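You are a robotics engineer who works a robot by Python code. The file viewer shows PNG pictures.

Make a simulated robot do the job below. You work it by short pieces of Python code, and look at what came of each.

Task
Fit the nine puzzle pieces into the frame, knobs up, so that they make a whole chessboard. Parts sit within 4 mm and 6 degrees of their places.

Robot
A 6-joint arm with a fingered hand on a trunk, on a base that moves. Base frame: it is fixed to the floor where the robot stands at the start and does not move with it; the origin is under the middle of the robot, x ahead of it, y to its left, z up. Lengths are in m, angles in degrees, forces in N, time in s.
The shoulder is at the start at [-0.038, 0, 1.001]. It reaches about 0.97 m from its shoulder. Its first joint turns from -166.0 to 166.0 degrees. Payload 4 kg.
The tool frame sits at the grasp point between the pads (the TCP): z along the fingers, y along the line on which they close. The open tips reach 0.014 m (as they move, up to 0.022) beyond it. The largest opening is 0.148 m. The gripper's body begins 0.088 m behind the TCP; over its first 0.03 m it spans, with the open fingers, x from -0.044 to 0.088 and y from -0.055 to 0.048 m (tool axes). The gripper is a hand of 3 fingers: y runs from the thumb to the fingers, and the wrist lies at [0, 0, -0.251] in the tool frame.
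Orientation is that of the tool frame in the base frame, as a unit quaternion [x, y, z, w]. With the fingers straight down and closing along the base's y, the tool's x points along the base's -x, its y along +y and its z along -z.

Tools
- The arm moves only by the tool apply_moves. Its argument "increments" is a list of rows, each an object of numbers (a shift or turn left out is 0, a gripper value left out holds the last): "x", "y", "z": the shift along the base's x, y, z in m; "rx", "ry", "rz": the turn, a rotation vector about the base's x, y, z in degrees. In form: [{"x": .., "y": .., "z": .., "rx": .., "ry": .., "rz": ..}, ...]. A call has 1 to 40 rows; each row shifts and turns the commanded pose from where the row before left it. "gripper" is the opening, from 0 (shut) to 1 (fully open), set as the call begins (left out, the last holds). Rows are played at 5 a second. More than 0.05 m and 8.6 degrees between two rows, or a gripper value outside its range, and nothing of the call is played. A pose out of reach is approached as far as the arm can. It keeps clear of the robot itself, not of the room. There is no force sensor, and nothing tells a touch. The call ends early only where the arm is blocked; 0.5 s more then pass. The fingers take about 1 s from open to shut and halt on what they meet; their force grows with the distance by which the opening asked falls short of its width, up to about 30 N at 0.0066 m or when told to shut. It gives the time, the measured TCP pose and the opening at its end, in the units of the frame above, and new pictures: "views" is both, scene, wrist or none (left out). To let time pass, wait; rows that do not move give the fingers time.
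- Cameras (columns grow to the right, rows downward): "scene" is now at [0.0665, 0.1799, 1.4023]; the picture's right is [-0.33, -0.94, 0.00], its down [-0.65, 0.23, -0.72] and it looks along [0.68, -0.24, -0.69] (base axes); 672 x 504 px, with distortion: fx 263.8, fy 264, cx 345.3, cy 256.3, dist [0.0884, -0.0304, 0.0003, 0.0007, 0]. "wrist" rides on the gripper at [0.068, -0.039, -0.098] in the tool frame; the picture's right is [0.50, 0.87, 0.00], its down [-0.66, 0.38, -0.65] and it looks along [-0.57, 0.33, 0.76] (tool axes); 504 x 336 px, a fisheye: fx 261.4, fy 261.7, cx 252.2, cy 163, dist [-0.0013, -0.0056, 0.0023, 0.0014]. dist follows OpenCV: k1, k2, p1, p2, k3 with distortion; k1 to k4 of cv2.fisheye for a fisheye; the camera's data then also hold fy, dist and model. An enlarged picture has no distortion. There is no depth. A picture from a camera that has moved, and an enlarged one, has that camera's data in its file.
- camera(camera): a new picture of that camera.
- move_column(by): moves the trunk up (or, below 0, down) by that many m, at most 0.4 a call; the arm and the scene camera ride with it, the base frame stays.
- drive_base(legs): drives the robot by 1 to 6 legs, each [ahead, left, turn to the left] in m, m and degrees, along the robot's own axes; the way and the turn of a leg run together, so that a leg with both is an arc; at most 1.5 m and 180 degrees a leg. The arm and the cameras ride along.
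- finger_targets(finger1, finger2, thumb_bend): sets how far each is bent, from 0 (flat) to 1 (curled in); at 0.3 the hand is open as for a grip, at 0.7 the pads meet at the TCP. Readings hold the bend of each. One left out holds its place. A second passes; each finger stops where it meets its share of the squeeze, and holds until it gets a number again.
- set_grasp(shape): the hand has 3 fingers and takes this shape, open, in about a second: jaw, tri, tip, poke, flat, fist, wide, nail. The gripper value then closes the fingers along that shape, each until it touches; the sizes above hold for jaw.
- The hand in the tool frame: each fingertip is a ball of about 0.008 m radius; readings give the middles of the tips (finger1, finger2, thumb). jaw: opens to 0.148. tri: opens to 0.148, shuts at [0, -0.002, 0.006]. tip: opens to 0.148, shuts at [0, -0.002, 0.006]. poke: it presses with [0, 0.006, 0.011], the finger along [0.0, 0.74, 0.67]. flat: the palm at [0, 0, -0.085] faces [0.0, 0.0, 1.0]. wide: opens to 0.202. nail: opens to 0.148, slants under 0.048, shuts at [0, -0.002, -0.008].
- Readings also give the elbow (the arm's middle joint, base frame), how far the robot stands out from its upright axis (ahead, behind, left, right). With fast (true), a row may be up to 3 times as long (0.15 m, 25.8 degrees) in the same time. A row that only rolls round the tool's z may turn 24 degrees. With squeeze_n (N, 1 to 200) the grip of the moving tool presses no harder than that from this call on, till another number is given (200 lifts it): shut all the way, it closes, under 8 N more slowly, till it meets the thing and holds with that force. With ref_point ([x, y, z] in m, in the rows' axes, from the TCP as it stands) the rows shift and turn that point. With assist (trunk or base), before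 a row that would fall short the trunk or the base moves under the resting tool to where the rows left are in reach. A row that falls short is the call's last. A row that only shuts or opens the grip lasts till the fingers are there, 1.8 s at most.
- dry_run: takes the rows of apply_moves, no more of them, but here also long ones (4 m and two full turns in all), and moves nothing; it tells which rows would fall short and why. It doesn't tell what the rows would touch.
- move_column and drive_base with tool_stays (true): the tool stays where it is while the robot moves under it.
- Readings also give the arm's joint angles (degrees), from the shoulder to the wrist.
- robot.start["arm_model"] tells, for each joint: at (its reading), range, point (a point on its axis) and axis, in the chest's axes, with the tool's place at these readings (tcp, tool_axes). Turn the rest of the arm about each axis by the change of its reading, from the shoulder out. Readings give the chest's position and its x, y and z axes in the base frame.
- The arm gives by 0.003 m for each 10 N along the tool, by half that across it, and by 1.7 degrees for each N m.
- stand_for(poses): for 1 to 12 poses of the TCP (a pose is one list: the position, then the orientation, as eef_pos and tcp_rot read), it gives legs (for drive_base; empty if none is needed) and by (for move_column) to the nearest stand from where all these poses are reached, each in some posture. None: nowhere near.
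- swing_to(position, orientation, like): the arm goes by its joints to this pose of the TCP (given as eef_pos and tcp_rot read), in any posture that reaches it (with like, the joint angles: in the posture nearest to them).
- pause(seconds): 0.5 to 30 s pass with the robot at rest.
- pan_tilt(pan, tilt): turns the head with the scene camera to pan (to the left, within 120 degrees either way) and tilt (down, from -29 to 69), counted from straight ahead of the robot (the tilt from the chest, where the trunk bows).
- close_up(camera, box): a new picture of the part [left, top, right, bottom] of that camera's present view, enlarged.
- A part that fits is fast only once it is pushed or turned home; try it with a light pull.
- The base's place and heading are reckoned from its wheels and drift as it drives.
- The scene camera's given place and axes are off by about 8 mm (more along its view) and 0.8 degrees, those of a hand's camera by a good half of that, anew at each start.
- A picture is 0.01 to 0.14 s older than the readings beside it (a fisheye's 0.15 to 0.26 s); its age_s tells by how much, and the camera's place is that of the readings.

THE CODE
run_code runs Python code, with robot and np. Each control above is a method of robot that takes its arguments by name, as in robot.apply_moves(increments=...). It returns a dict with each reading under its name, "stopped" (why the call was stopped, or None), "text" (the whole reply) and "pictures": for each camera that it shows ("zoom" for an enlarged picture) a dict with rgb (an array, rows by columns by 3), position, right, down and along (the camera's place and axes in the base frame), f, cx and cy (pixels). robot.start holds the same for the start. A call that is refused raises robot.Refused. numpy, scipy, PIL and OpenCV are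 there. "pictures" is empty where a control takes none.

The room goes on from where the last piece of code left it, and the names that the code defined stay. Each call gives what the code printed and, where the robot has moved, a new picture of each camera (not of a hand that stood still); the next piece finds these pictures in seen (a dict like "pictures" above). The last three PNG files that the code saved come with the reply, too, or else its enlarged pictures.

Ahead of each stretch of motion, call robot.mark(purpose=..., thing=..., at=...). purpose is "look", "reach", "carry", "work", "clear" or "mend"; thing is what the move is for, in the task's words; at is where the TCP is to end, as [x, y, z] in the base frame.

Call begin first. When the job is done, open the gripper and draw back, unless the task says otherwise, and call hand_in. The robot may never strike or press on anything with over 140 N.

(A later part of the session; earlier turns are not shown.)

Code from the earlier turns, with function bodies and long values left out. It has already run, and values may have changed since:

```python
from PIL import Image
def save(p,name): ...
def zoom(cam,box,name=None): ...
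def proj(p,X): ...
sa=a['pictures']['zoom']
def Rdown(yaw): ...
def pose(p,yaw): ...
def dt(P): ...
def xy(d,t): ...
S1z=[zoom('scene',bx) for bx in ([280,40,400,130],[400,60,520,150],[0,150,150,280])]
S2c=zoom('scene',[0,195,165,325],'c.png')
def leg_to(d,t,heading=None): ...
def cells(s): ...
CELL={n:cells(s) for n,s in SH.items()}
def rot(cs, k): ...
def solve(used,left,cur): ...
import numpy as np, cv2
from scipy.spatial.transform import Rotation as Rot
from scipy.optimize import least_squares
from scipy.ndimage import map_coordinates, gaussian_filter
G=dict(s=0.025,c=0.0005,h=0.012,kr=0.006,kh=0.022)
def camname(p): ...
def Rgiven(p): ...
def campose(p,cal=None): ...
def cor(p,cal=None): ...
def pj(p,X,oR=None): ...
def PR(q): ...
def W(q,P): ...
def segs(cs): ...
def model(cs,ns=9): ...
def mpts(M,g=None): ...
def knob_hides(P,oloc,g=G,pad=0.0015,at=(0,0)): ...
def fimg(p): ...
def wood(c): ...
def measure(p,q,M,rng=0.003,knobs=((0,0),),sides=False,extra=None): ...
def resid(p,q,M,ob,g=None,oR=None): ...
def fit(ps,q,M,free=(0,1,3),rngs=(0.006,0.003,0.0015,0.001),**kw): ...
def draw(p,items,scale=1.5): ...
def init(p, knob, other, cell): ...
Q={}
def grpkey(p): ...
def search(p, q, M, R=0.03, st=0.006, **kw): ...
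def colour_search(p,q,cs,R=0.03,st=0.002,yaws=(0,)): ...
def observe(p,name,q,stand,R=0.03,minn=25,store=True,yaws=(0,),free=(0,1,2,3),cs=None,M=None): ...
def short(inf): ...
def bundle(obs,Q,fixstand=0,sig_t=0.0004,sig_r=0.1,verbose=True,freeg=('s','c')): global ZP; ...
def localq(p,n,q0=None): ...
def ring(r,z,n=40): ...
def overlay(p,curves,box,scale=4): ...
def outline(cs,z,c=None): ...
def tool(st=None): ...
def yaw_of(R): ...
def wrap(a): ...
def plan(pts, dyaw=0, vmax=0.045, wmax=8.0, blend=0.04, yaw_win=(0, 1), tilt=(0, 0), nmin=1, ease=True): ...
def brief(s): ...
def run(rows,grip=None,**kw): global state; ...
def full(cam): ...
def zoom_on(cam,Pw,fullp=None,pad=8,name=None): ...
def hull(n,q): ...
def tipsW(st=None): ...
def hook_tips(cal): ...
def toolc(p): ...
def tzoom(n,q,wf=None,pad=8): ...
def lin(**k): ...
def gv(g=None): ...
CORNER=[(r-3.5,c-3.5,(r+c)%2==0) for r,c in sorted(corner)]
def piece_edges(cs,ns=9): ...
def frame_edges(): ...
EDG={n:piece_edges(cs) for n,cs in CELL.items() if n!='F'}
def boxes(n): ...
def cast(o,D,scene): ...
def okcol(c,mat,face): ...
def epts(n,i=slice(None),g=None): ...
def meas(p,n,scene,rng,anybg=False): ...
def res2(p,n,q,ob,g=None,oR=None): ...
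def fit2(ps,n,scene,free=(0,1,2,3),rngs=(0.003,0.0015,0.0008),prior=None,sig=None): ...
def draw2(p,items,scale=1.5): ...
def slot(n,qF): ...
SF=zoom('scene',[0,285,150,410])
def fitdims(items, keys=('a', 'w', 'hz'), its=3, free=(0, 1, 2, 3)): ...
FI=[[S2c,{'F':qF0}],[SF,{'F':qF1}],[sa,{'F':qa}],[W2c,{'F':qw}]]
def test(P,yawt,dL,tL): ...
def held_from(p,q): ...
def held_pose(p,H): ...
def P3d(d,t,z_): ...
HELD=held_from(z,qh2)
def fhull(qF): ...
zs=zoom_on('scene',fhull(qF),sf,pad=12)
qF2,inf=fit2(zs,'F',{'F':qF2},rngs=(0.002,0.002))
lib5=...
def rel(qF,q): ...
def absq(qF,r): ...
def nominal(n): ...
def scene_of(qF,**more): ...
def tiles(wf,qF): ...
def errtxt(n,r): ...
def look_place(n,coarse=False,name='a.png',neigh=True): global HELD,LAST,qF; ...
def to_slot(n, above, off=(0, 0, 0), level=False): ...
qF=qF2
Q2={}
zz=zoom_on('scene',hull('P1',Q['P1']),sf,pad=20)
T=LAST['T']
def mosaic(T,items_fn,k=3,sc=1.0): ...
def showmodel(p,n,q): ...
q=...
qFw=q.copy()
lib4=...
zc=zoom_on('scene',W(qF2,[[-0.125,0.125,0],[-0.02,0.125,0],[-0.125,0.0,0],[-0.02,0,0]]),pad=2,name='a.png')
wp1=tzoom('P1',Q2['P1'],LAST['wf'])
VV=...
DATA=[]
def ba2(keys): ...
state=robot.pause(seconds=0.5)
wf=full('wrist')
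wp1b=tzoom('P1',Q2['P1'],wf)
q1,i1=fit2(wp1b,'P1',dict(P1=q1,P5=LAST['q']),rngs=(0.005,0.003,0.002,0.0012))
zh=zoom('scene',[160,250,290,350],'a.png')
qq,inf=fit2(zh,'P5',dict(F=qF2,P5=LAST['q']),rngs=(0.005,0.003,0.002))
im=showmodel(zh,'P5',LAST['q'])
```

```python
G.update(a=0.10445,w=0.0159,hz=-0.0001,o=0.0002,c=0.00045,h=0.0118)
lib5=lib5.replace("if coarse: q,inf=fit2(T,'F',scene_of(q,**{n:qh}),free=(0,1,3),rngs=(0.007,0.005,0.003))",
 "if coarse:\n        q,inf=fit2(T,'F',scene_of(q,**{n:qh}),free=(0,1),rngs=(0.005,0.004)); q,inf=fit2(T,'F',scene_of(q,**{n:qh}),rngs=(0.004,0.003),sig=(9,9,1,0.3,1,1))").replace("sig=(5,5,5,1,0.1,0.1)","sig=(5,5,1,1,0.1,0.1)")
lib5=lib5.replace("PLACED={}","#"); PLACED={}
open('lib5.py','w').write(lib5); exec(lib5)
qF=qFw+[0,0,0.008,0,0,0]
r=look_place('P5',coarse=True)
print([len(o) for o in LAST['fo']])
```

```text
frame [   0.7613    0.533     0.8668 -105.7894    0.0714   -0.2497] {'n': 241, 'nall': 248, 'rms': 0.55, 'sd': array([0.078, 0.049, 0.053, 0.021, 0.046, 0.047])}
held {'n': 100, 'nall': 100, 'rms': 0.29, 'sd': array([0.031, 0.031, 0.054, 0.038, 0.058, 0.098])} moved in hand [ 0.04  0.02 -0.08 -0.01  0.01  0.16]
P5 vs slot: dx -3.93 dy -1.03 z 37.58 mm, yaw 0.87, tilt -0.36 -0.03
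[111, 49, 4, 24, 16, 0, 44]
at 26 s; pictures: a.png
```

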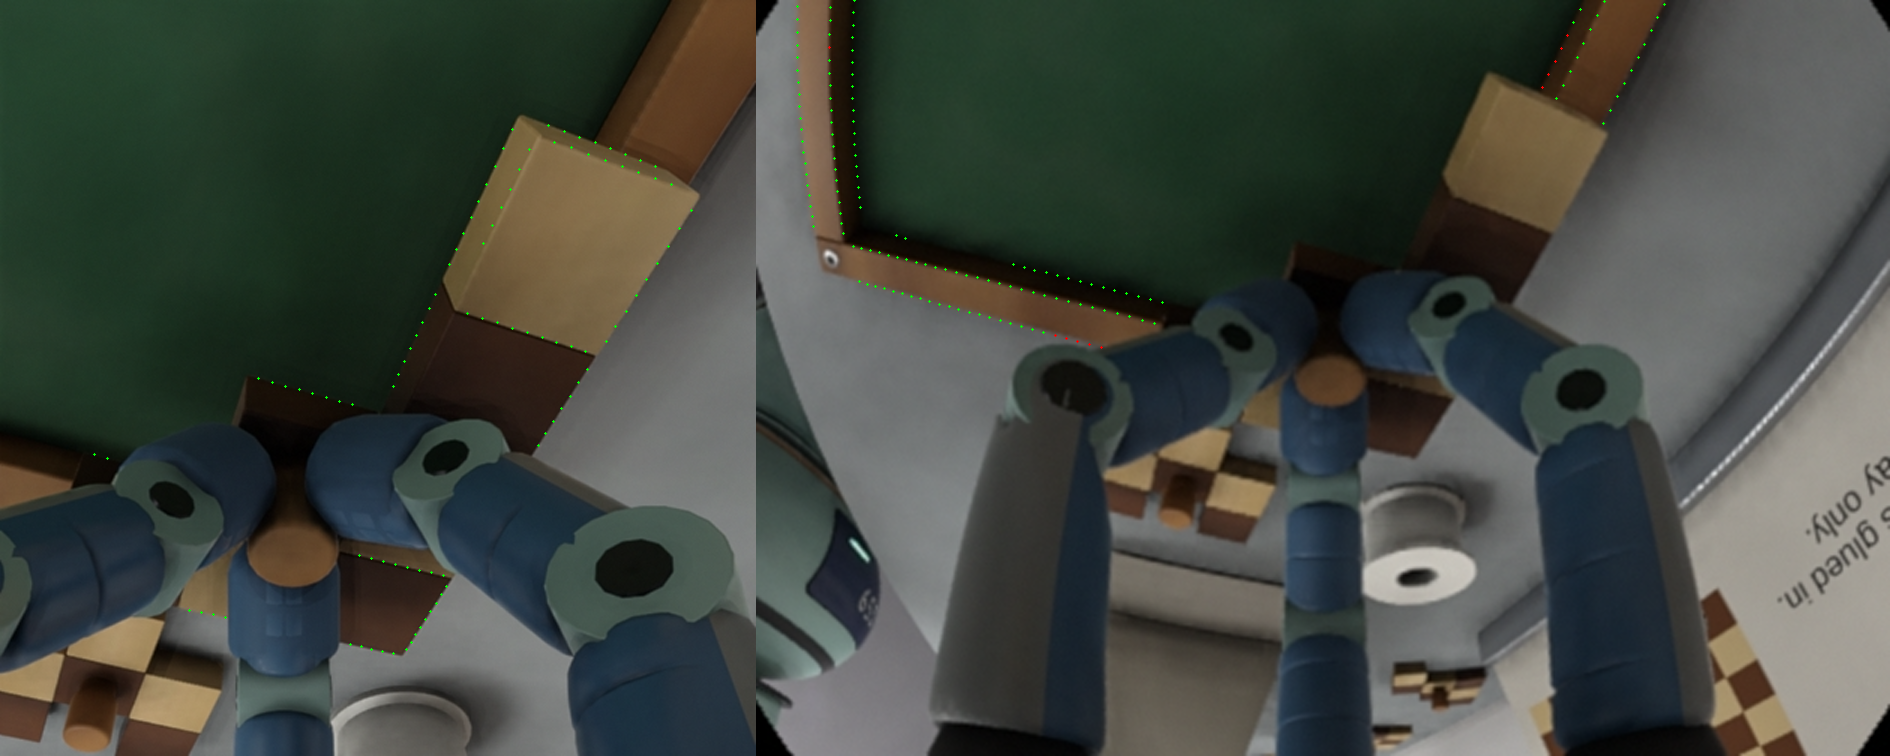

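```python
print('scene says',errtxt('P5',rel(qF2,qq)))
DW=[dict(z=0.0),dict(z=0.0)]
def fine(n,above,off=(0,0,0),level=False,vmax=0.012,nmin=2):
    d,dy,tl=to_slot(n,above,np.array(off,float)); pc,Rt=toolc(LAST['wf']); ref=W(LAST['q'],[0,0,-G['h']/2])[0]-pc
    tl=np.array(tl) if level else np.zeros(2)
    d=d-(Rot.from_rotvec([tl[0],tl[1],dy],degrees=True).apply(ref)-ref)
    print('shift mm',(d*1e3).round(2),'turn',round(dy,2),tl.round(2))
    z0=np.zeros(3); pts=[z0,d] if d[2]>-0.01 else [z0,[d[0],d[1],d[2]*0.7],d]
    return plan(pts,dyaw=dy,vmax=vmax,tilt=tl,blend=0.004,yaw_win=(0,0.8),nmin=nmin)
def byedge():
    N=len(piece_edges(CORNER)[0]); acc={}
    for p,ob in zip(LAST['T'],LAST['fo']):
        if len(ob)==0: continue
        e=res2(p,'F',qF,ob)/ob[:,5]; i=ob[:,0].astype(int); Pw=W(qF,epts('F',i))
        for k,e_,P_,nn in zip(i,e,Pw,ob[:,3:5]):
            if k<N: continue
            side=(k-N)//144; n_=PR(qF)@np.array([(1,0,0),(0,1,0),(-1,0,0),(0,-1,0)][side]); sc=((pj(p,P_+n_*1e-3)-pj(p,P_))[0]@nn)
            acc.setdefault(('RFLN'[side],('it','ib','ot')[(k-N)%3]),[]).append(-e_/sc)
    print({k:(len(v),round(float(np.median(v)),2)) for k,v in sorted(acc.items())})
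byedge()
run(fine('P5',0.0145)+DW)
r=look_place('P5'); byedge()
def scene_check(n,name='b.png'):
    sf=full('scene'); zf=zoom_on('scene',fhull(qF2),sf,pad=4); zh=zoom_on('scene',hull(n,absq(qF2,LAST['r'])),sf,pad=8)
    qh=absq(qF2,LAST['r']); qf,inf=fit2([zf,zh],'F',scene_of(qF2,**{n:qh}),free=(0,1,3),rngs=(0.002,0.0015))
    qh=absq(qf,LAST['r']); qq,i2=fit2(zh,n,scene_of(qf,**{n:qh}),free=(0,1,3),rngs=(0.002,0.0012))
    print('scene says',errtxt(n,rel(qf,qq)),inf['n'],i2['n'],i2['sd'])
    Image.fromarray(draw2(zh,[(n,qq,i2['obs'][0]),('F',qf,inf['obs'][1])])).save(name)
scene_check('P5')
```

```text
scene says dx -3.36 dy -1.99 z 38.56 mm, yaw 1.03, tilt -0.32 0.07
{('F', 'ib'): (14, 0.29), ('F', 'it'): (15, 0.13), ('F', 'ot'): (19, -0.16), ('N', 'ib'): (24, 0.44), ('N', 'it'): (26, 0.47), ('N', 'ot'): (24, -0.12), ('R', 'ib'): (22, 0.21), ('R', 'it'): (49, 0.29), ('R', 'ot'): (43, -0.21)}
shift mm [  0.09  -4.02 -23.09] turn -0.87 [0. 0.]
t 26.5 pos [0.8024, 0.4544, 0.8967] yaw -118.2 tilt [-0.04 -0.16] open 0.0104 joints [-48.2, 49.2, 0.0, 78.3, -5.7, 48.9, 63.9] chest [0.2599, 0.142, 1.1556] stopped None
EXTRA ["joints allow a turn about the tool's z of: [100.0, -230.0]"]
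frame [   0.7608    0.5328    0.8671 -105.7525    0.1787    0.0673] {'n': 220, 'nall': 223, 'rms': 0.55, 'sd': array([0.079, 0.054, 0.048, 0.024, 0.041, 0.039])}
held {'n': 87, 'nall': 87, 'rms': 0.36, 'sd': array([0.04 , 0.045, 0.076, 0.058, 0.088, 0.126])} moved in hand [ 0.01 -0.03  0.05  0.01  0.02 -0.06]
P5 vs slot: dx -0.09 dy -2.16 z 14.34 mm, yaw 0.39, tilt -0.12 -0.10
{('F', 'ib'): (15, 0.28), ('F', 'it'): (14, 0.09), ('F', 'ot'): (35, -0.06), ('N', 'ib'): (24, 0.04), ('N', 'it'): (24, 0.07), ('N', 'ot'): (5, -0.49), ('R', 'ib'): (24, 0.41), ('R', 'it'): (40, 0.27), ('R', 'ot'): (31, -0.4)}
scene says dx 1.05 dy -2.32 z 14.34 mm, yaw 0.19, tilt -0.12 -0.10 463 66 [0.022 0.031 0.052]
at 27 s; pictures: scene, wrist, a.png, b.png
```

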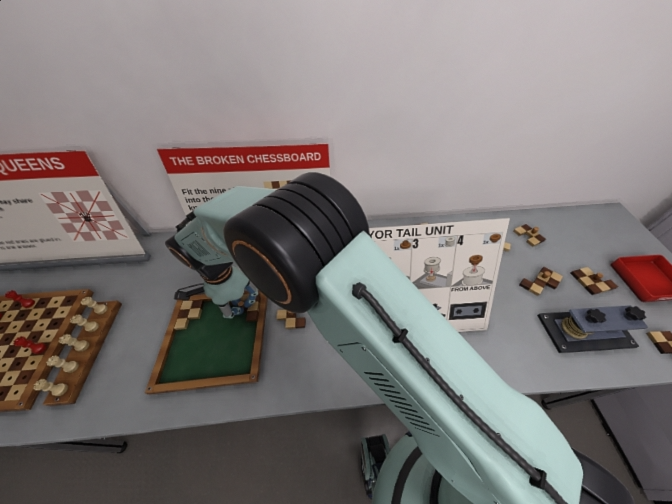

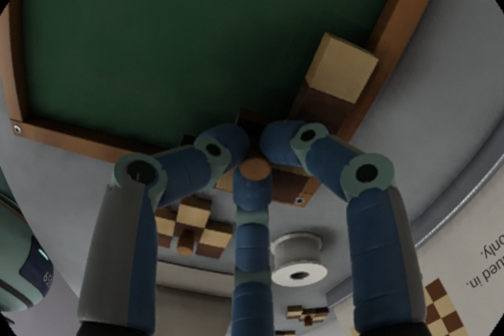

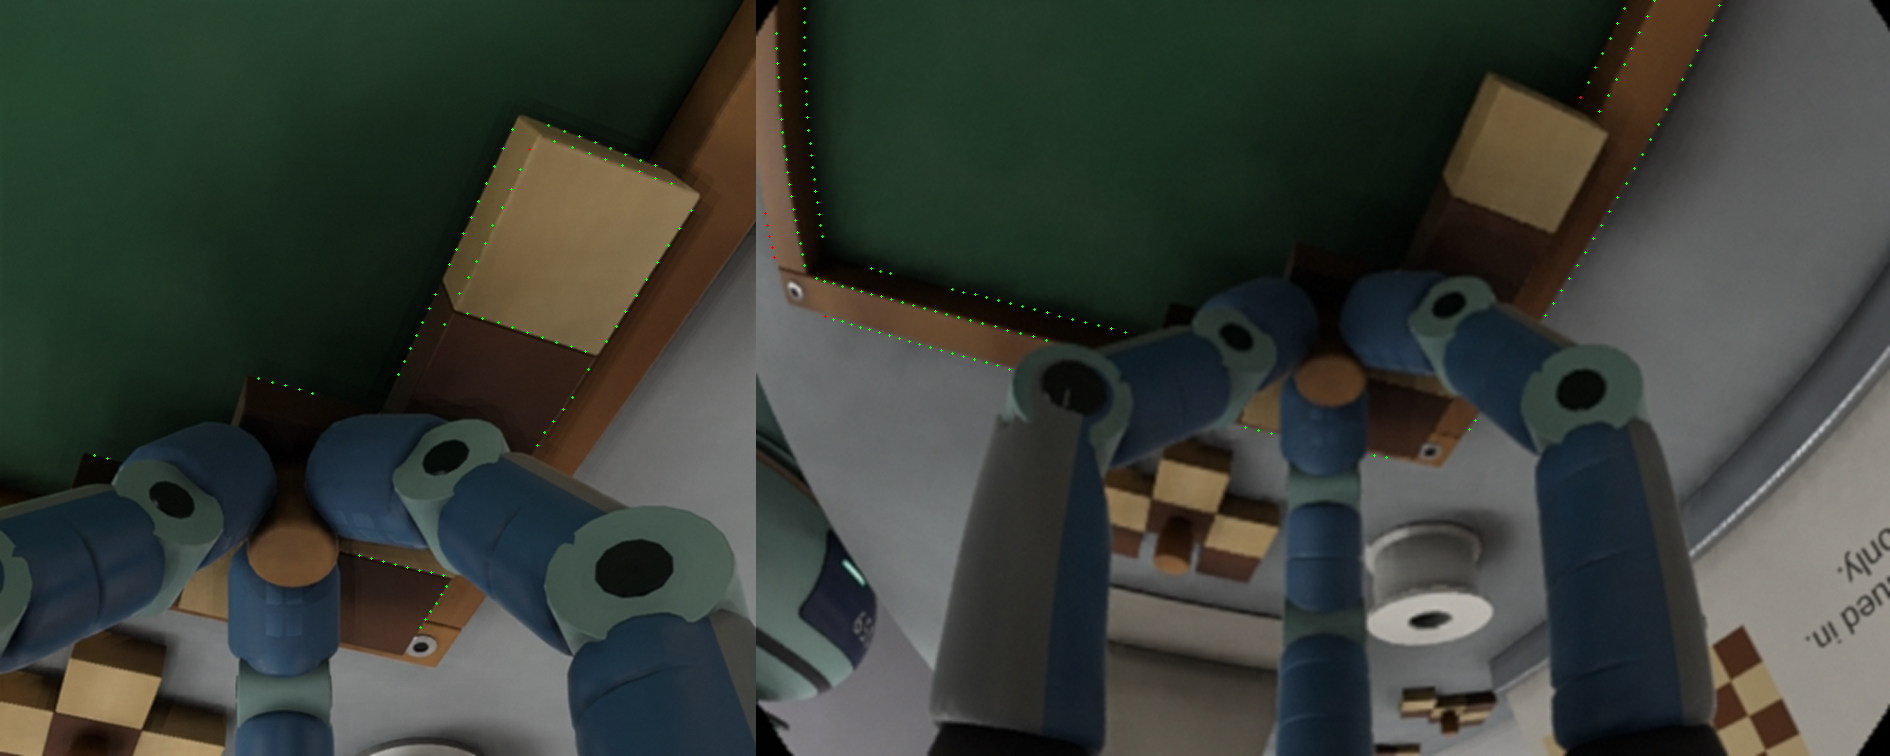

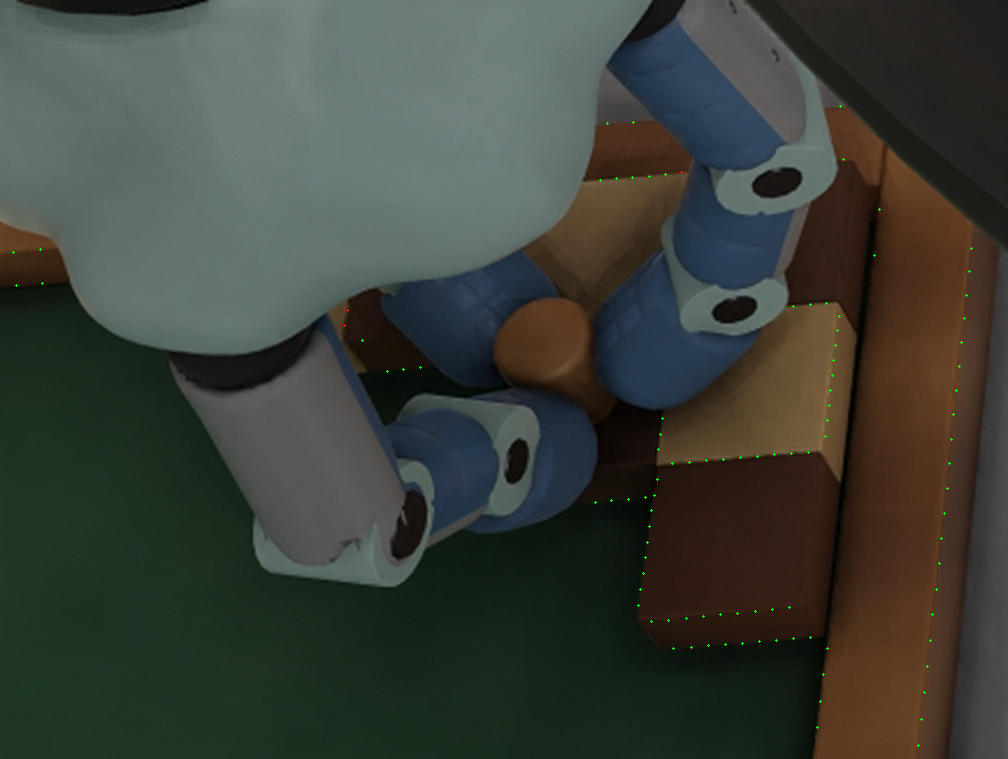

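```python
b1=zoom('wrist',[320,0,404,84],'a.png'); b2=zoom('wrist',[270,170,326,226],'b.png'); b3=zoom('wrist',[0,90,70,160],'c.png')
```

```text
at 27 s; pictures: a.png, b.png, c.png
```

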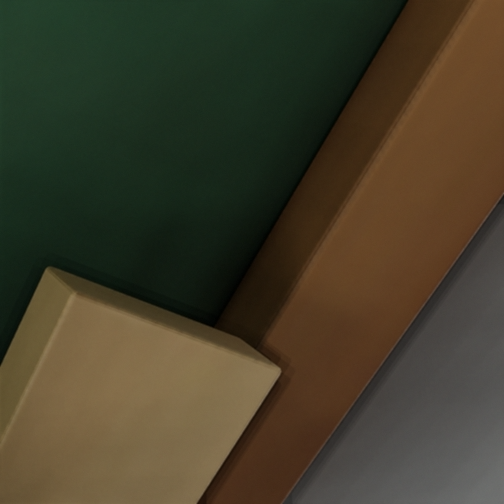

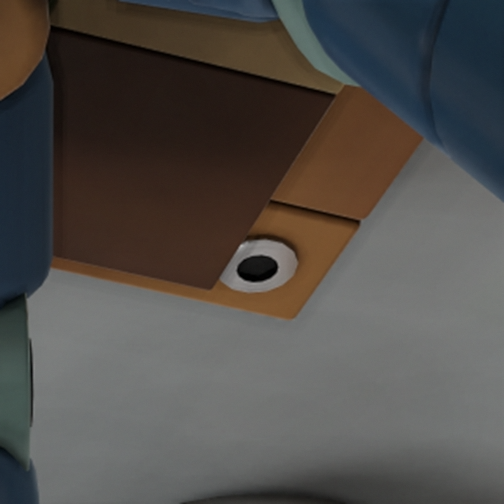

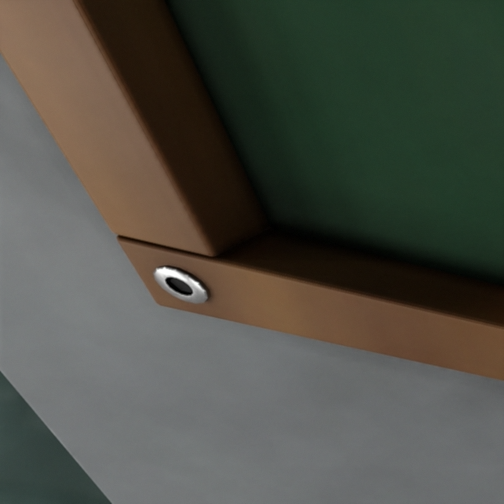

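```python
G.setdefault('bp',0.0004); G.setdefault('bf',0.0008); G.setdefault('hf',0.012)
lib4=lib4.replace("GK=['s','c','h','a','w','hz','o']","GK=['s','c','h','a','w','hz','o','hf']").replace("(0,lin(h=-1)),(1,lin(hz=1))","(0,lin(hf=-1)),(1,lin(hz=1))")
lib6=r'''
def piece_nrm(cs,ns=9):
    N=[]
    for m,t,n,k,l in segs(cs):
        for a in range(ns):
            if k=='out': N+=[[0,0,1,n[0],n[1],0,1],[0,0,-1,n[0],n[1],0,1]]
            else: N.append([0,0,1,n[0],n[1],0,3])
    return N
NRM={n:np.array(piece_nrm(cs),float) for n,cs in CELL.items() if n!='F'}
N_=piece_nrm(CORNER)
for n in ((1,0),(0,1),(-1,0),(0,-1)):
    for a in range(48): N_+=[[0,0,1,-n[0],-n[1],0,2],[0,0,1,-n[0],-n[1],0,0],[0,0,1,n[0],n[1],0,2]]
NRM['F']=np.array(N_,float)
meas0=meas
def meas(p,n,scene,rng):
    ob=meas0(p,n,scene,rng)
    if len(ob)==0: return np.zeros((0,10))
    i=ob[:,0].astype(int); q=scene[n]; o,_=campose(p); v=epts(n,i)-PR(q).T@(o-q[:3]); v/=np.linalg.norm(v,axis=1)[:,None]
    N1=NRM[n][i,0:3]; N2=NRM[n][i,3:6].copy(); ty=NRM[n][i,6]; T=EDG[n][1][i]
    N2[(ty==3)&((N2*v).sum(1)<0)]*=-1; S=N1+N2
    m=np.cross(T,v); m/=np.linalg.norm(m,axis=1)[:,None]; m*=np.sign((m*S).sum(1)+1e-9)[:,None]
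    crease=((N1*v).sum(1)<0)&((N2*v).sum(1)<0)
    off=np.where(crease[:,None],(0.7071-1)*S,m-S); off[ty==0]=0; off[ty==3]*=G.get('ki',0.5)
    ob=ob.copy(); ob[crease&(ty==2),5]*=0.6
    return np.c_[ob,off,ty]
def res2(p,n,q,ob,g=None,oR=None):
    if len(ob)==0: return np.zeros(0)
    g=g or G; P=epts(n,ob[:,0].astype(int),g)+ob[:,6:9]*np.where(ob[:,9:10]==2,g['bf'],g['bp'])
    u=pj(p,W(q,P),oR); return ((u-ob[:,1:3])*ob[:,3:5]).sum(1)*ob[:,5]
def irls(f,x,nres_prior,its=8,cs=0.6):
    for it in range(its):
        r=f(x); w=1/np.sqrt(1+(r/cs)**2); 
        if nres_prior: w[-nres_prior:]=1
        if it<2: w[:]=np.maximum(w,0.5)
        J=np.array([(f(x+e*1e-3)-r)/1e-3 for e in np.eye(len(x))]).T*w[:,None]
        H=J.T@J; x=x-np.linalg.solve(H,J.T@(r*w))
    return x,f(x),np.sqrt(np.diag(np.linalg.inv(H)))*0.4
'''
open('lib4.py','w').write(lib4); open('lib6.py','w').write(lib6); exec(lib4); exec(lib6)
SC6=np.array([1e-3]*3+[1.]*3)
sf=full('scene'); zf=zoom_on('scene',fhull(qF2),sf,pad=4); zh=zoom_on('scene',hull('P5',absq(qF2,LAST['r'])),sf,pad=8)
wp1c=tzoom('P1',Q2['P1'],LAST['wf'])
# groups: pictures with one camera pose; frame pose free in each; P1 and held piece relative to the frame shared
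qs=qF2.copy(); r5=LAST['r'].copy(); rP1=rel(qF2,np.array([0.7448,0.3401,0.862,-107.49,0,0]))
grp=[]
for ps,q0,pp in VV[:5]:
    q0,inf=fit2(ps,'F',dict(F=q0),free=(0,1,3),rngs=(0.004,0.003)); q0,inf=fit2(ps,'F',dict(F=q0),rngs=(0.002,0.0015))
    q1,i1=fit2(pp,'P1',dict(P1=absq(q0,rP1)),free=(0,1,3),rngs=(0.003,0.002,0.0012))
    grp.append((q0,[(p,'F',o) for p,o in zip(ps,inf['obs'])]+[(p,'P1',o) for p,o in zip(pp,i1['obs'])]))
q0,inf=fit2([zf,zh,zc],'F',dict(F=qF2,P5=absq(qF2,r5)),rngs=(0.0015,0.001)) if False else fit2([zf,zh],'F',dict(F=qF2,P5=absq(qF2,r5)),free=(0,1,3),rngs=(0.0015,0.001))
q1,i1=fit2(zh,'P5',dict(F=q0,P5=absq(q0,r5)),free=(0,1,3),rngs=(0.002,0.001))
grp.append((q0,[(p,'F',o) for p,o in zip([zf,zh],inf['obs'])]+[(zh,'P5',i1['obs'][0])]))
sc=dict(F=qF,P5=LAST['q'])
q1,i1=fit2(wp1c,'P1',dict(P1=absq(qF,rP1),**sc),free=(0,1,3),rngs=(0.003,0.002,0.001))
grp.append((qF,[(p,'F',meas(p,'F',sc,0.0012)) for p in LAST['T']]+[(p,'P5',meas(p,'P5',sc,0.0008)) for p in [LAST['zp']]+LAST['T']]+[(wp1c,'P1',i1['obs'][0])]))
sc=dict(F=qFw,P5=held_pose(T[0],HELD))
q1,i1=fit2(wp1,'P1',dict(P1=absq(qFw,rP1),**sc),free=(0,1,3),rngs=(0.003,0.002,0.001))
grp.append((qFw,[(p,'F',meas(p,'F',sc,0.0012)) for p in T]+[(wp1,'P1',i1['obs'][0])]))
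def ba3(keys):
    k=len(keys)
    def f(x):
        g=dict(G); g.update({kk:G[kk]+v/1000 for kk,v in zip(keys,x)}); out=[]; pr=[]
        R_={'P1':rP1+np.r_[x[k:k+4],0,0]*SC6,'P5':r5+x[k+4:k+10]*SC6}; R_['P1'][4:]=0
        for i,(q0,L) in enumerate(grp):
            v=x[k+10+6*i:k+16+6*i]; q=np.r_[q0[:4],0,0]+v*SC6
            qq={'F':q,**{n:absq(q,r_) for n,r_ in R_.items()}}
            out+=[res2(p,n,qq[n],o,g) for p,n,o in L]; pr.append(0.4*v/np.array([9,9,3,1,0.15,0.15]))
        return np.concatenate(out+pr)
    x,r,sd=irls(f,np.zeros(k+10+6*len(grp)),6*len(grp),its=6)
    print({kk:(round(float(G[kk]*1000+v),2),round(float(e),2)) for kk,v,e in zip(keys,x,sd)},'rms',(np.median(np.abs(r))*1.48).round(3))
    print('P1',rP1+np.r_[x[k:k+4],0,0]*SC6,'P5',errtxt('P5',r5+x[k+4:k+10]*SC6),sd[k+4:k+10].round(2)); print(x[k+10:].reshape(-1,6).round(2))
    return {kk:float(G[kk]+v/1000) for kk,v in zip(keys,x)}
gg=ba3(['a','w','hz','o','c','h','hf','bp','bf'])
```

```text
{'a': (104.47, 0.05), 'w': (15.26, 0.09), 'hz': (-0.65, 0.09), 'o': (-0.21, 0.05), 'c': (0.39, 0.03), 'h': (11.21, 0.07), 'hf': (12.1, 0.09), 'bp': (-0.09, 0.1), 'bf': (-0.92, 0.17)} rms 0.181
P1 [ 0.1913  0.0407 -0.0061 -1.7759  0.      0.    ] P5 dx 0.36 dy -2.17 z 13.26 mm, yaw 0.47, tilt 0.23 0.09 [0.04 0.05 0.09 0.03 0.06 0.05]
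[[-2.65 -1.35  1.97 -0.08 -0.11 -0.  ]
 [-2.03 -1.01  1.73 -0.01 -0.04 -0.03]
 [-1.83 -1.04  1.15 -0.04 -0.04 -0.01]
 [-1.46 -1.94  2.07  0.01 -0.09  0.03]
 [-0.75 -0.47  1.41 -0.03 -0.03 -0.01]
 [-0.75 -0.56  1.4   0.01  0.1  -0.04]
 [ 0.02  0.27  0.59  0.05  0.1  -0.06]
 [-0.21 -0.03  0.68  0.11  0.17 -0.22]]
at 27 s; pictures: 155_zoom.png, 156_zoom.png, 157_zoom.png
```

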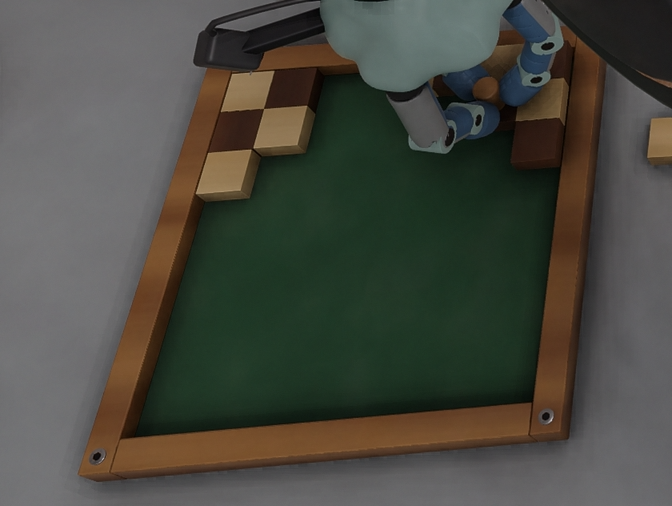

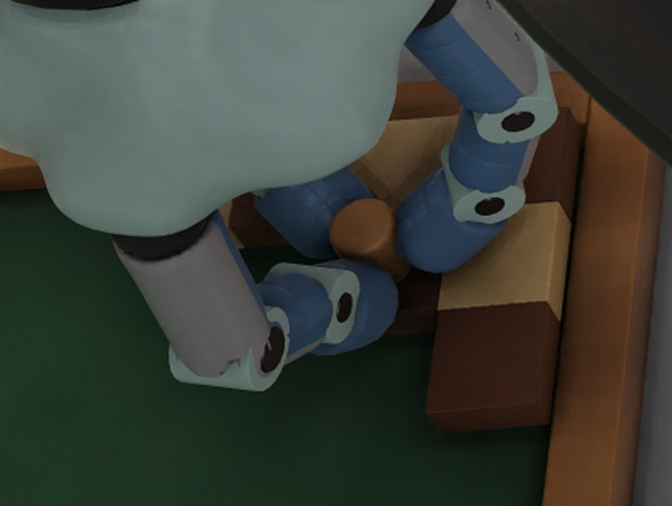

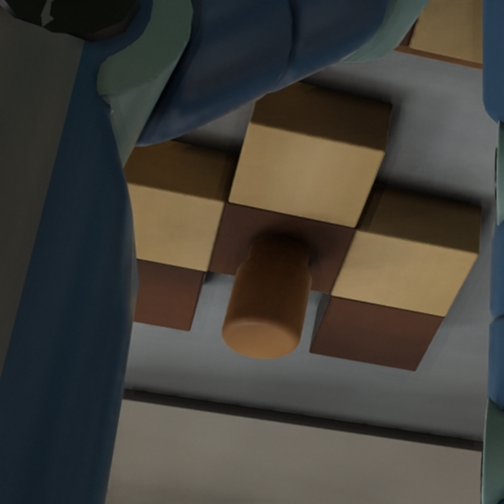

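```python
lib4=lib4.replace("_,j,ca,cb=best; dv=cb-ca; a=(pr[j-6:j+7]-ca)@dv/(dv@dv); x=ss[j+6]+0.25-np.clip(a,-0.1,1.1).sum()*0.5",
 "_,j,ca,cb=best; dv=cb-ca; pl=np.stack([map_coordinates(iml[...,k],[pts[j-8:j+9,:,1],pts[j-8:j+9,:,0]],order=1).mean(1) for k in range(3)],1)\n        la_=pl[:3].mean(0); dl=pl[-3:].mean(0)-la_; a=(pl[2:15]-la_)@dl/(dl@dl); x=ss[j+6]+0.25-np.clip(a,-0.3,1.3).sum()*0.5")
lib4=lib4.replace("im=fimg(p); res=[]; sc=p['f']/z","im=fimg(p); iml=(p['rgb'].astype(np.float32)/255)**GAM; res=[]; sc=p['f']/z")
open('lib4.py','w').write(lib4); exec(lib4); exec(lib6)
def boxat(u,v,hw,hh,W_,H_): 
    l=min(max(u-hw,0),W_-2*hw); t=min(max(v-hh,0),H_-2*hh); return [int(l),int(t),int(l+2*hw),int(t+2*hh)]
ZZ={}
u=proj(cor(sf),absq(qF2,np.array([-0.078,0.07,0,0,0,0]))[:3])[0]
ZZ['scene']=[zoom('scene',boxat(*u,hw,hw*0.75,672,504)) for hw in (56,84,130,200)]
u=proj(cor(LAST['wf']),Q2['P1'][:3])[0]
ZZ['wrist']=[zoom('wrist',boxat(*u,hw,hw,504,336)) for hw in (42,70,110,160)]
for cam,n,q0,more in (('scene','F',qF2,dict(P5=absq(qF2,r5))),('wrist','P1',absq(qF,rP1),dict(F=qF,P5=LAST['q']))):
    for GAM in (1.0,2.2):
        sc={n:q0,**more}; q,_=fit2(ZZ[cam][0],n,sc,free=(0,1,3),rngs=(0.002,0.001)); sc[n]=q
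        obs=[meas(p,n,sc,0.001) for p in ZZ[cam]]
        # brightness sign of each edge
        sg=[]
        for p,ob in zip(ZZ[cam],obs):
            g_=fimg(p).mean(2); a_=map_coordinates(g_,[ob[:,2]+3*ob[:,4],ob[:,1]+3*ob[:,3]],order=1); b_=map_coordinates(g_,[ob[:,2]-3*ob[:,4],ob[:,1]-3*ob[:,3]],order=1); sg.append((a_-b_)/(a_+b_))
        common=sorted(set(obs[0][:,0])&set(obs[1][:,0])&set(obs[2][:,0])); 
        A=[];bb=[]
        r0={i:e for i,e in zip(obs[0][:,0],res2(ZZ[cam][0],n,q,obs[0])/obs[0][:,5])}
        for p,ob,s_ in list(zip(ZZ[cam],obs,sg))[1:]:
            k=p['f']/ZZ[cam][0]['f']; e=res2(p,n,q,ob)/ob[:,5]
            for row,e_,s1 in zip(ob,e,s_):
                if row[0] in r0 and row[5]>0.7: A.append(np.r_[row[3:5],s1]*(1-k)); bb.append(e_-k*r0[row[0]])
        A=np.array(A);bb=np.array(bb); x=np.linalg.lstsq(A,bb,rcond=None)[0]
        print(cam,GAM,[round(p['f']) for p in ZZ[cam]],'du,dv,bright',x.round(2),len(bb),(A@x-bb).std().round(2))
save(ZZ['wrist'][0],'a.png')
```

```text
scene 1.0 [1618, 1081, 699, 460] du,dv,bright [ 0.55  0.56 -0.17] 372 0.39
scene 2.2 [1618, 1081, 699, 460] du,dv,bright [ 0.74  0.58 -0.51] 372 0.47
wrist 1.0 [1336, 762, 421, 240] du,dv,bright [0.2  0.23 0.47] 215 0.17
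wrist 2.2 [1336, 762, 421, 240] du,dv,bright [0.15 0.23 0.11] 221 0.22
at 27 s; pictures: a.png
```

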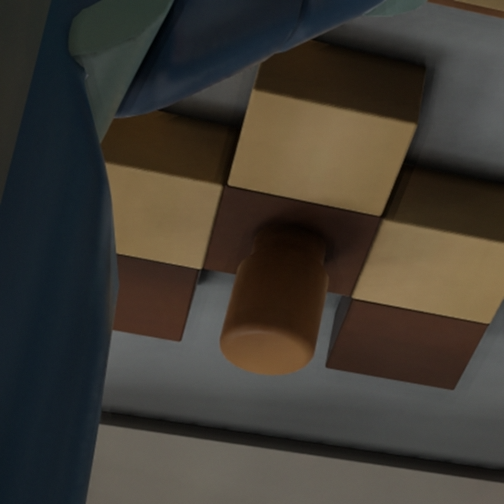

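```python
lib4=lib4.replace("iml=(p['rgb'].astype(np.float32)/255)**GAM;","wr=camname(p)=='wrist'; iml=(p['rgb'].astype(np.float32)/255)**(2.2 if wr else 1.0); PO=0.22 if wr else 0.55;").replace("res.append([I[i],*(u[i]+x*nn[i]),*nn[i],wgt])","res.append([I[i],*(u[i]+x*nn[i]+PO),*nn[i],wgt])")
open('lib4.py','w').write(lib4); exec(lib4); exec(lib6)
def remeasure():
    global grp
    new=[]
    for gi,(q0,L) in enumerate(grp):
        sc={'F':q0,'P1':absq(q0,rP1)}
        if gi==5: sc['P5']=absq(q0,r5+[0.0005,0,-0.001,0,0,0])
        if gi==6: sc['P5']=LAST['q']
        if gi==7: sc['P5']=held_pose(T[0],HELD)
        new.append((q0,[(p,n,meas(p,n,sc,0.0015 if gi<5 or n=='P1' else 0.001)) for p,n,o in L]))
    grp=new
remeasure()
gg=ba3(['a','w','hz','o','c','h','hf','bp','bf'])
gg2=ba3(['a','w','hz','o','c','h','hf'])
```

```text
{'a': (104.57, 0.05), 'w': (15.02, 0.09), 'hz': (-0.71, 0.09), 'o': (-0.23, 0.05), 'c': (0.46, 0.03), 'h': (11.05, 0.07), 'hf': (12.17, 0.09), 'bp': (-0.33, 0.1), 'bf': (-1.35, 0.17)} rms 0.186
P1 [ 0.1912  0.0407 -0.0062 -1.784   0.      0.    ] P5 dx 0.32 dy -2.18 z 13.20 mm, yaw 0.44, tilt 0.23 -0.02 [0.04 0.05 0.09 0.03 0.06 0.05]
[[-3.46 -1.9   1.85 -0.09 -0.1   0.04]
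 [-2.82 -1.24  1.74 -0.   -0.04 -0.  ]
 [-2.64 -1.29  1.25 -0.03 -0.03  0.01]
 [-1.84 -2.22  1.86  0.02 -0.05  0.08]
 [-1.15 -0.73  1.28 -0.   -0.06  0.08]
 [-1.15 -0.8   1.48  0.03 -0.01  0.02]
 [ 0.1   0.25  0.58  0.04  0.07 -0.04]
 [-0.21 -0.08  0.69  0.12  0.14 -0.25]]
{'a': (104.17, 0.04), 'w': (16.08, 0.02), 'hz': (-0.2, 0.07), 'o': (-0.11, 0.05), 'c': (0.26, 0.01), 'h': (11.49, 0.03), 'hf': (11.78, 0.07)} rms 0.228
P1 [ 0.1913  0.0407 -0.0062 -1.7661  0.      0.    ] P5 dx 0.36 dy -2.05 z 13.21 mm, yaw 0.41, tilt 0.21 -0.12 [0.04 0.05 0.09 0.03 0.06 0.05]
[[-2.81 -1.57  1.5  -0.09 -0.11  0.06]
 [-2.2  -0.93  1.36 -0.   -0.04  0.02]
 [-2.68 -1.11  1.46  0.04  0.02  0.08]
 [-1.87 -2.14  1.99  0.   -0.11  0.09]
 [-1.07 -0.64  1.14  0.   -0.07  0.05]
 [-1.18 -0.79  1.53  0.01 -0.02 -0.  ]
 [ 0.1   0.19  0.57  0.02  0.05 -0.04]
 [-0.28 -0.1   0.68  0.11  0.12 -0.24]]
at 27 s; pictures: none, as the robot has not moved
```

```python
lib6=lib6.replace("(0.7071-1)*S","-0.66*N1-0.06*N2"); open('lib6.py','w').write(lib6); exec(lib4); exec(lib6)
remeasure()
gg=ba3(['a','w','hz','o','c','h','hf','bp','bf'])
gg2=ba3(['a','w','hz','o','c','h','hf'])
```

```text
{'a': (104.3, 0.04), 'w': (15.69, 0.03), 'hz': (-0.27, 0.14), 'o': (-0.18, 0.05), 'c': (0.37, 0.01), 'h': (11.22, 0.07), 'hf': (11.88, 0.08), 'bp': (-0.03, 0.06), 'bf': (0.16, 0.26)} rms 0.212
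P1 [ 0.1912  0.0407 -0.0062 -1.7775  0.      0.    ] P5 dx 0.34 dy -2.13 z 13.21 mm, yaw 0.44, tilt 0.22 -0.05 [0.04 0.05 0.09 0.03 0.06 0.05]
[[-3.07 -1.7   1.62 -0.09 -0.11  0.06]
 [-2.45 -1.06  1.5  -0.   -0.03  0.01]
 [-2.69 -1.19  1.36  0.02 -0.    0.06]
 [-1.87 -2.2   1.94  0.01 -0.09  0.08]
 [-1.12 -0.69  1.23 -0.   -0.07  0.06]
 [-1.2  -0.82  1.57  0.02 -0.02  0.01]
 [ 0.12  0.22  0.56  0.02  0.06 -0.03]
 [-0.24 -0.09  0.68  0.12  0.13 -0.25]]
{'a': (104.31, 0.04), 'w': (15.75, 0.02), 'hz': (-0.11, 0.07), 'o': (-0.17, 0.05), 'c': (0.32, 0.01), 'h': (11.65, 0.03), 'hf': (12.05, 0.07)} rms 0.199
P1 [ 0.1913  0.0407 -0.0063 -1.7658  0.      0.    ] P5 dx 0.43 dy -2.12 z 13.19 mm, yaw 0.42, tilt 0.19 -0.06 [0.04 0.05 0.09 0.03 0.06 0.05]
[[-2.86 -1.6   1.66 -0.08 -0.12  0.07]
 [-2.25 -0.95  1.52  0.01 -0.05  0.03]
 [-2.55 -1.1   1.44  0.03 -0.02  0.08]
 [-1.7  -2.01  1.92  0.01 -0.1   0.09]
 [-1.02 -0.62  1.29 -0.   -0.08  0.08]
 [-1.05 -0.71  1.54  0.02 -0.03  0.01]
 [ 0.17  0.28  0.73  0.02  0.05 -0.01]
 [-0.24 -0.07  0.85  0.12  0.12 -0.25]]
at 27 s; pictures: none, as the robot has not moved
```

```python
G.update(gg2); G['o']=0.0
lib7=r'''
def sc_tiles(sf,qf):
    out=[]
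    for cx in(-1,1):
        for cy in(-1,1):
            P=W(qf,[[cx*a,cy*b,0] for a in(-0.005,0.125) for b in(-0.005,0.125)]); out.append(zoom_on('scene',P,sf,pad=2))
    return out
def joint(n,wps,sps,r,update=True,held=True,show=True,psig=0.25):
    # frame pose per camera, held piece and placed pieces relative to the frame
    global qF,qS
    names=list(PLACED); Rl={m:PLACED[m].copy() for m in names}; r0=None if n is None else r.copy(); qw=qF.copy(); qs=qS.copy()
    for rg in (0.0015,0.0007):
        L=[]
        for ps,q,cam in ((wps,qw,0),(sps,qs,1)):
            sc={'F':q,**{m:absq(q,Rl[m]) for m in names}}
            if n: sc[n]=absq(q,r)
            for p in ps:
                for m in sc:
                    ob=meas(p,m,sc,rg*(1.5 if cam else 1))
                    if len(ob):
                        if cam: ob[:,5]*=1.0
                        L.append((p,m,ob,cam))
        def un(x):
            a=qw+x[0:6]*SC6; b=qs+x[6:12]*SC6; R_={m:Rl[m]+np.array([x[18+3*i]/1e3,x[19+3*i]/1e3,0,x[20+3*i],0,0]) for i,m in enumerate(names)}
            if n: R_[n]=r+x[12:18]*SC6
            return a,b,R_
        def f(x):
            a,b,R_=un(x); qq=[{'F':q,**{m:absq(q,v) for m,v in R_.items()}} for q in(a,b)]
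            out=[res2(p,m,qq[cam][m],ob) for p,m,ob,cam in L]
            pr=[(a-np.r_[qF[:4],0,0])/SC6/np.array([9,9,1,1,.12,.12]),(b-np.r_[qS[:4],0,0])/SC6/np.array([9,9,1,1,.1,.1]),((R_[n]-r0)/SC6 if n else x[12:18])/np.array([3,3,3,2,.5,.5])]
            pr+=[((R_[m]-PLACED[m])/SC6)[[0,1,3]]/psig for m in names]
            return np.concatenate(out+[np.concatenate(pr)*0.6])
        npar=18+3*len(names); x,res,sd=irls(f,np.zeros(npar),npar,its=4)
        qw,qs,R_=un(x); Rl={m:R_[m] for m in names}
        if n: r=R_[n]
    cnt=lambda m:[sum(len(ob) for p,mm,ob,c in L if mm==m and c==cam) for cam in(0,1)]
    if show:
        print('joint rms',(np.median(np.abs(res))*1.48).round(2),'F',cnt('F'),qw,qs)
        if n: print(' >>',n,errtxt(n,r),cnt(n),sd[12:16].round(2))
        for i,m in enumerate(names): print('   ',m,errtxt(m,Rl[m])[:-17],cnt(m),sd[18+3*i:21+3*i].round(2))
    if update:
        if wps: qF=qw
        qS=qs; PLACED.update(Rl)
    return r,L
def look2(n,coarse=False):
    global HELD
    r=look_place(n,coarse=coarse,neigh=False)
    sf=full('scene'); sps=sc_tiles(sf,qS)+[zoom_on('scene',hull(n,absq(qS,r)),sf,pad=6)]
    r,L=joint(n,LAST['T']+[LAST['zp']],sps,r)
    LAST['r']=r; LAST['q']=absq(qF,r); LAST['sps']=sps; LAST['L']=L; HELD=held_from(LAST['zp'],LAST['q'])
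    p=sps[-1]; Image.fromarray(draw2(p,[(m,absq(qS,r) if m==n else scene_of(qS)[m],ob) for pp,m,ob,c in L if pp is p],1.2)).save('b.png')
    print('   least gaps mm',gaps(n,r))
    return r
def rects(n,r):
    return [W(r,[[b[0],b[1],0],[b[3],b[1],0],[b[3],b[4],0],[b[0],b[4],0]])[:,:2] for b in boxes(n) if b[6] in(1,2,3)]
def sat(A,B):
    best=-9
    for P in(A,B):
        for k in(0,1):
            e=P[k+1]-P[k]; e=e/np.linalg.norm(e); a=A@e; b=B@e; best=max(best,a.min()-b.max(),b.min()-a.max())
    return best
def gaps(n,r):
    rm=r.copy(); rm[:2]=W(r,[0,0,-G['h']])[0][:2]; rm[4:]=0; A=rects(n,rm); out={}
    for m,q in [('F',np.zeros(6))]+[(m,q) for m,q in PLACED.items() if m!=n]:
        g=min(sat(a,b) for a in A for b in rects(m,q))
        if g<0.004: out[m]=round(float(g*1e3),2)
    return out
'''
open('lib7.py','w').write(lib7); exec(lib7)
qS=qF2+np.array([-0.00105,-0.0007,0.0015,0.03,0,0])
r=look2('P5')
rows=fine('P5',0.0135,off=(-0.0002,-0.0002,0))
run(rows+DW); r=look2('P5')
```

```text
frame [   0.761     0.5329    0.8677 -105.7133    0.0753   -0.038 ] {'n': 161, 'nall': 161, 'rms': 0.4, 'sd': array([0.067, 0.041, 0.053, 0.019, 0.037, 0.028])}
held {'n': 87, 'nall': 87, 'rms': 0.34, 'sd': array([0.037, 0.043, 0.069, 0.054, 0.085, 0.107])} moved in hand [-0.07  0.12 -0.12 -0.01  0.18  0.43]
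P5 vs slot: dx 0.22 dy -2.22 z 13.38 mm, yaw 0.34, tilt 0.18 -0.21
joint rms 0.26 F [177, 493] [   0.7611    0.5331    0.8677 -105.7917   -0.026     0.0482] [   0.7575    0.5351    0.8697 -105.7959   -0.0522    0.1709]
 >> P5 dx 0.45 dy -2.18 z 13.29 mm, yaw 0.48, tilt 0.19 0.03 [192, 144] [0.03 0.04 0.05 0.03]
   least gaps mm {'F': -0.14}
shift mm [2.09 0.1  0.21] turn -0.48 [0. 0.]
t 27.4 pos [0.8041, 0.4544, 0.8974] yaw -118.7 tilt [-0.1  -0.06] open 0.0104 joints [-48.1, 49.4, 0.0, 77.7, -5.6, 49.3, 64.3] chest [0.2599, 0.142, 1.1556] stopped None
EXTRA ["joints allow a turn about the tool's z of: [100.0, -230.0]"]
frame [   0.761     0.533     0.8674 -105.8189    0.118     0.0024] {'n': 160, 'nall': 160, 'rms': 0.4, 'sd': array([0.068, 0.044, 0.056, 0.02 , 0.038, 0.03 ])}
held {'n': 89, 'nall': 89, 'rms': 0.33, 'sd': array([0.035, 0.042, 0.068, 0.052, 0.084, 0.105])} moved in hand [ 0.01 -0.02  0.02 -0.01  0.08  0.07]
P5 vs slot: dx -0.30 dy 0.08 z 13.86 mm, yaw -0.11, tilt 0.25 -0.10
joint rms 0.29 F [179, 526] [   0.761     0.5329    0.8673 -105.8605    0.1486    0.0038] [   0.7575    0.5351    0.8697 -105.7955   -0.0694    0.1665]
 >> P5 dx -0.52 dy 0.07 z 13.99 mm, yaw -0.01, tilt 0.22 -0.03 [196, 192] [0.02 0.04 0.05 0.02]
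   least gaps mm {'F': 0.49}
at 27 s; pictures: scene, wrist, a.png, b.png
```

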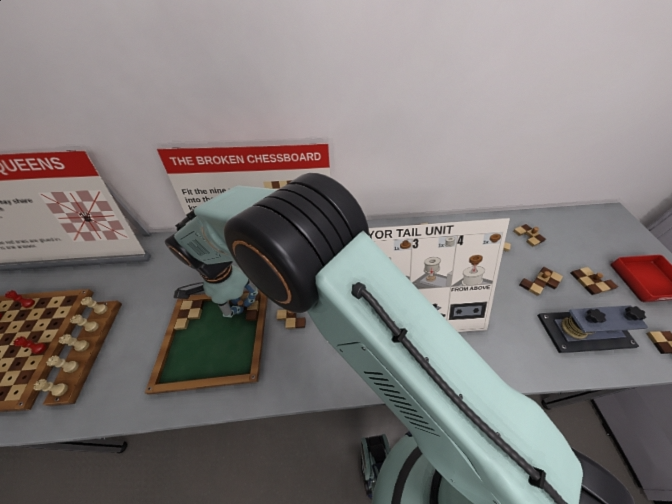

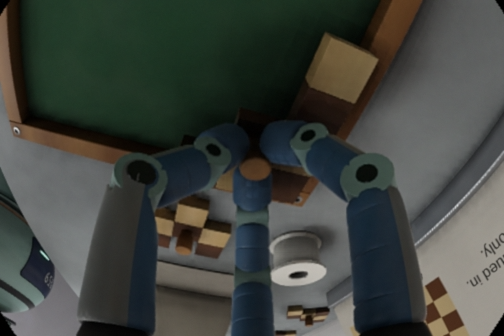

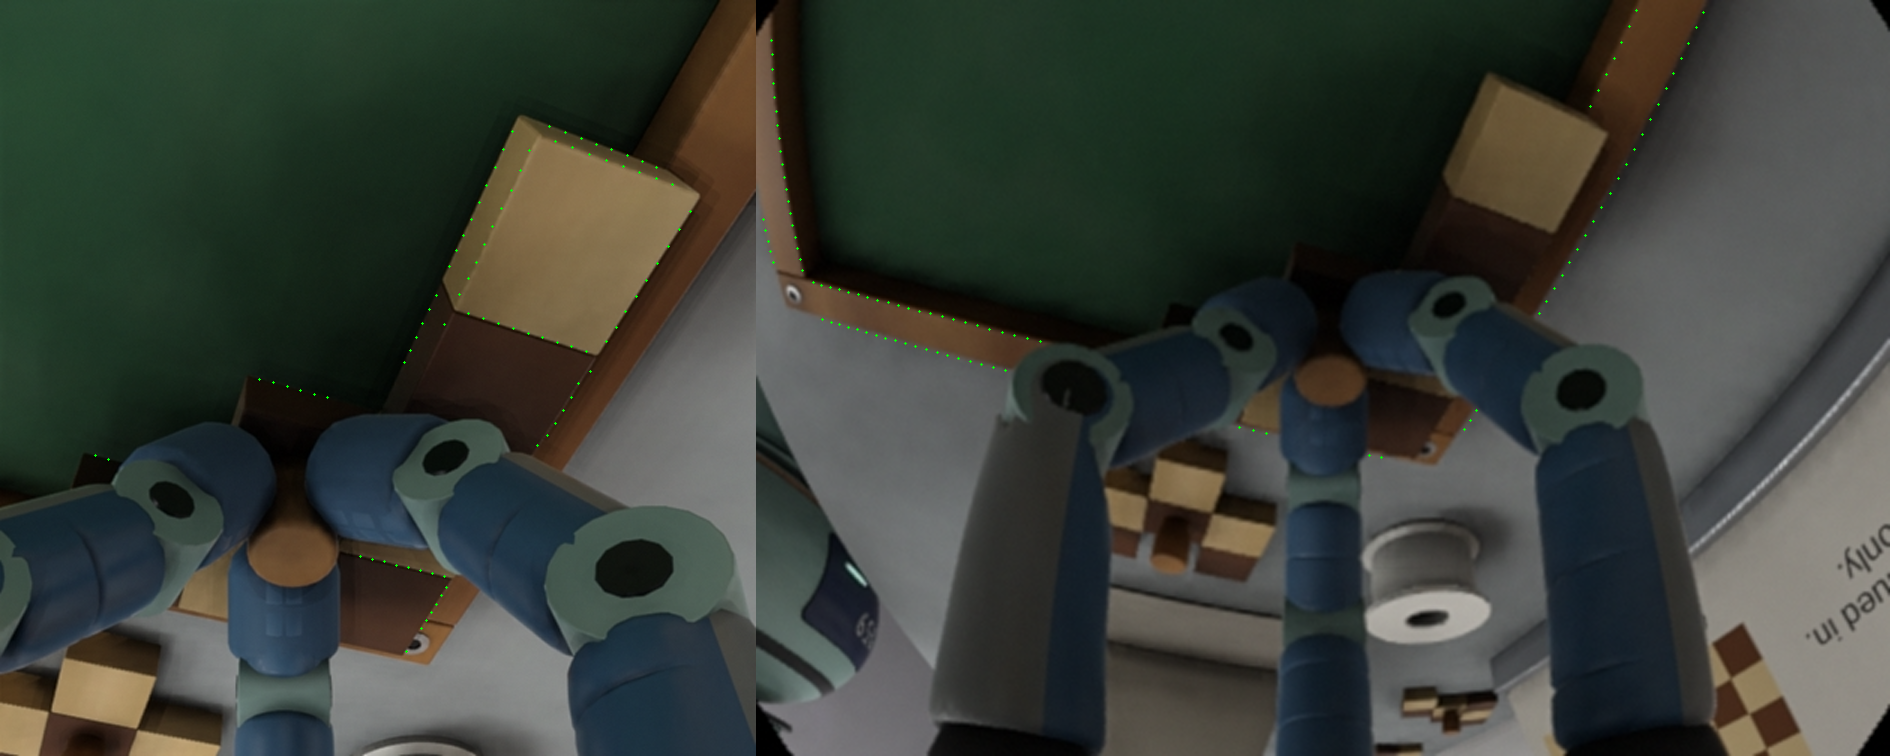

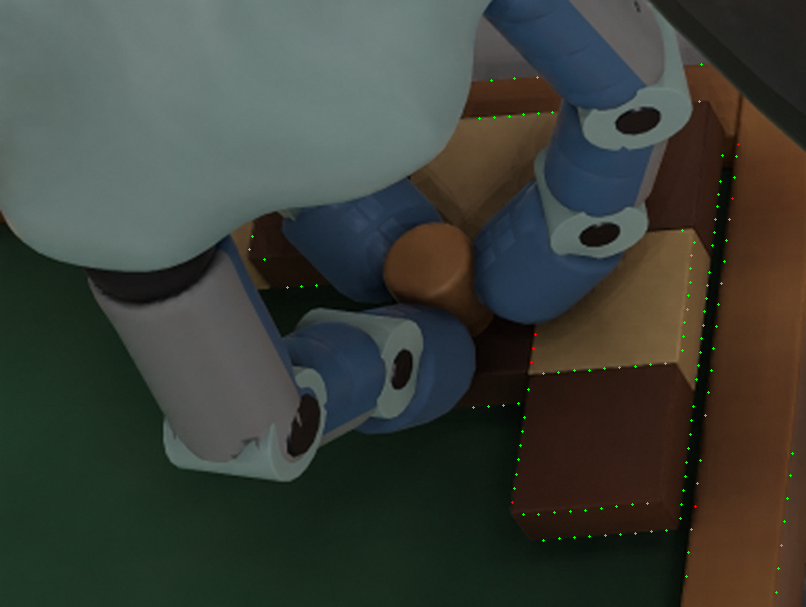

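```python
run([dict(z=-0.002)]*3+DW); r=look2('P5')
```

```text
t 28.5 pos [0.8057, 0.4556, 0.8912] yaw -118.7 tilt [-0.1  -0.06] open 0.0104 joints [-48.0, 50.0, 0.0, 77.5, -5.6, 48.8, 64.2] chest [0.2599, 0.142, 1.1556] stopped None
EXTRA ["joints allow a turn about the tool's z of: [100.0, -230.0]"]
frame [   0.7612    0.5332    0.8683 -105.8829   -0.0023    0.0381] {'n': 136, 'nall': 138, 'rms': 0.36, 'sd': array([0.071, 0.057, 0.052, 0.025, 0.037, 0.033])}
held {'n': 99, 'nall': 99, 'rms': 0.36, 'sd': array([0.036, 0.039, 0.061, 0.048, 0.071, 0.098])} moved in hand [ 0.14 -0.03 -0.02 -0.09  0.19 -0.13]
P5 vs slot: dx 0.02 dy 0.60 z 7.82 mm, yaw -0.07, tilt 0.12 -0.12
joint rms 0.29 F [167, 523] [   0.7611    0.5328    0.8682 -105.8619    0.1146   -0.0265] [   0.7574    0.535     0.87   -105.8      -0.0814    0.2025]
 >> P5 dx -0.41 dy 0.61 z 8.08 mm, yaw -0.05, tilt -0.09 -0.17 [209, 170] [0.02 0.04 0.05 0.03]
   least gaps mm {'F': -0.03}
at 29 s; pictures: scene, wrist, a.png, b.png
```

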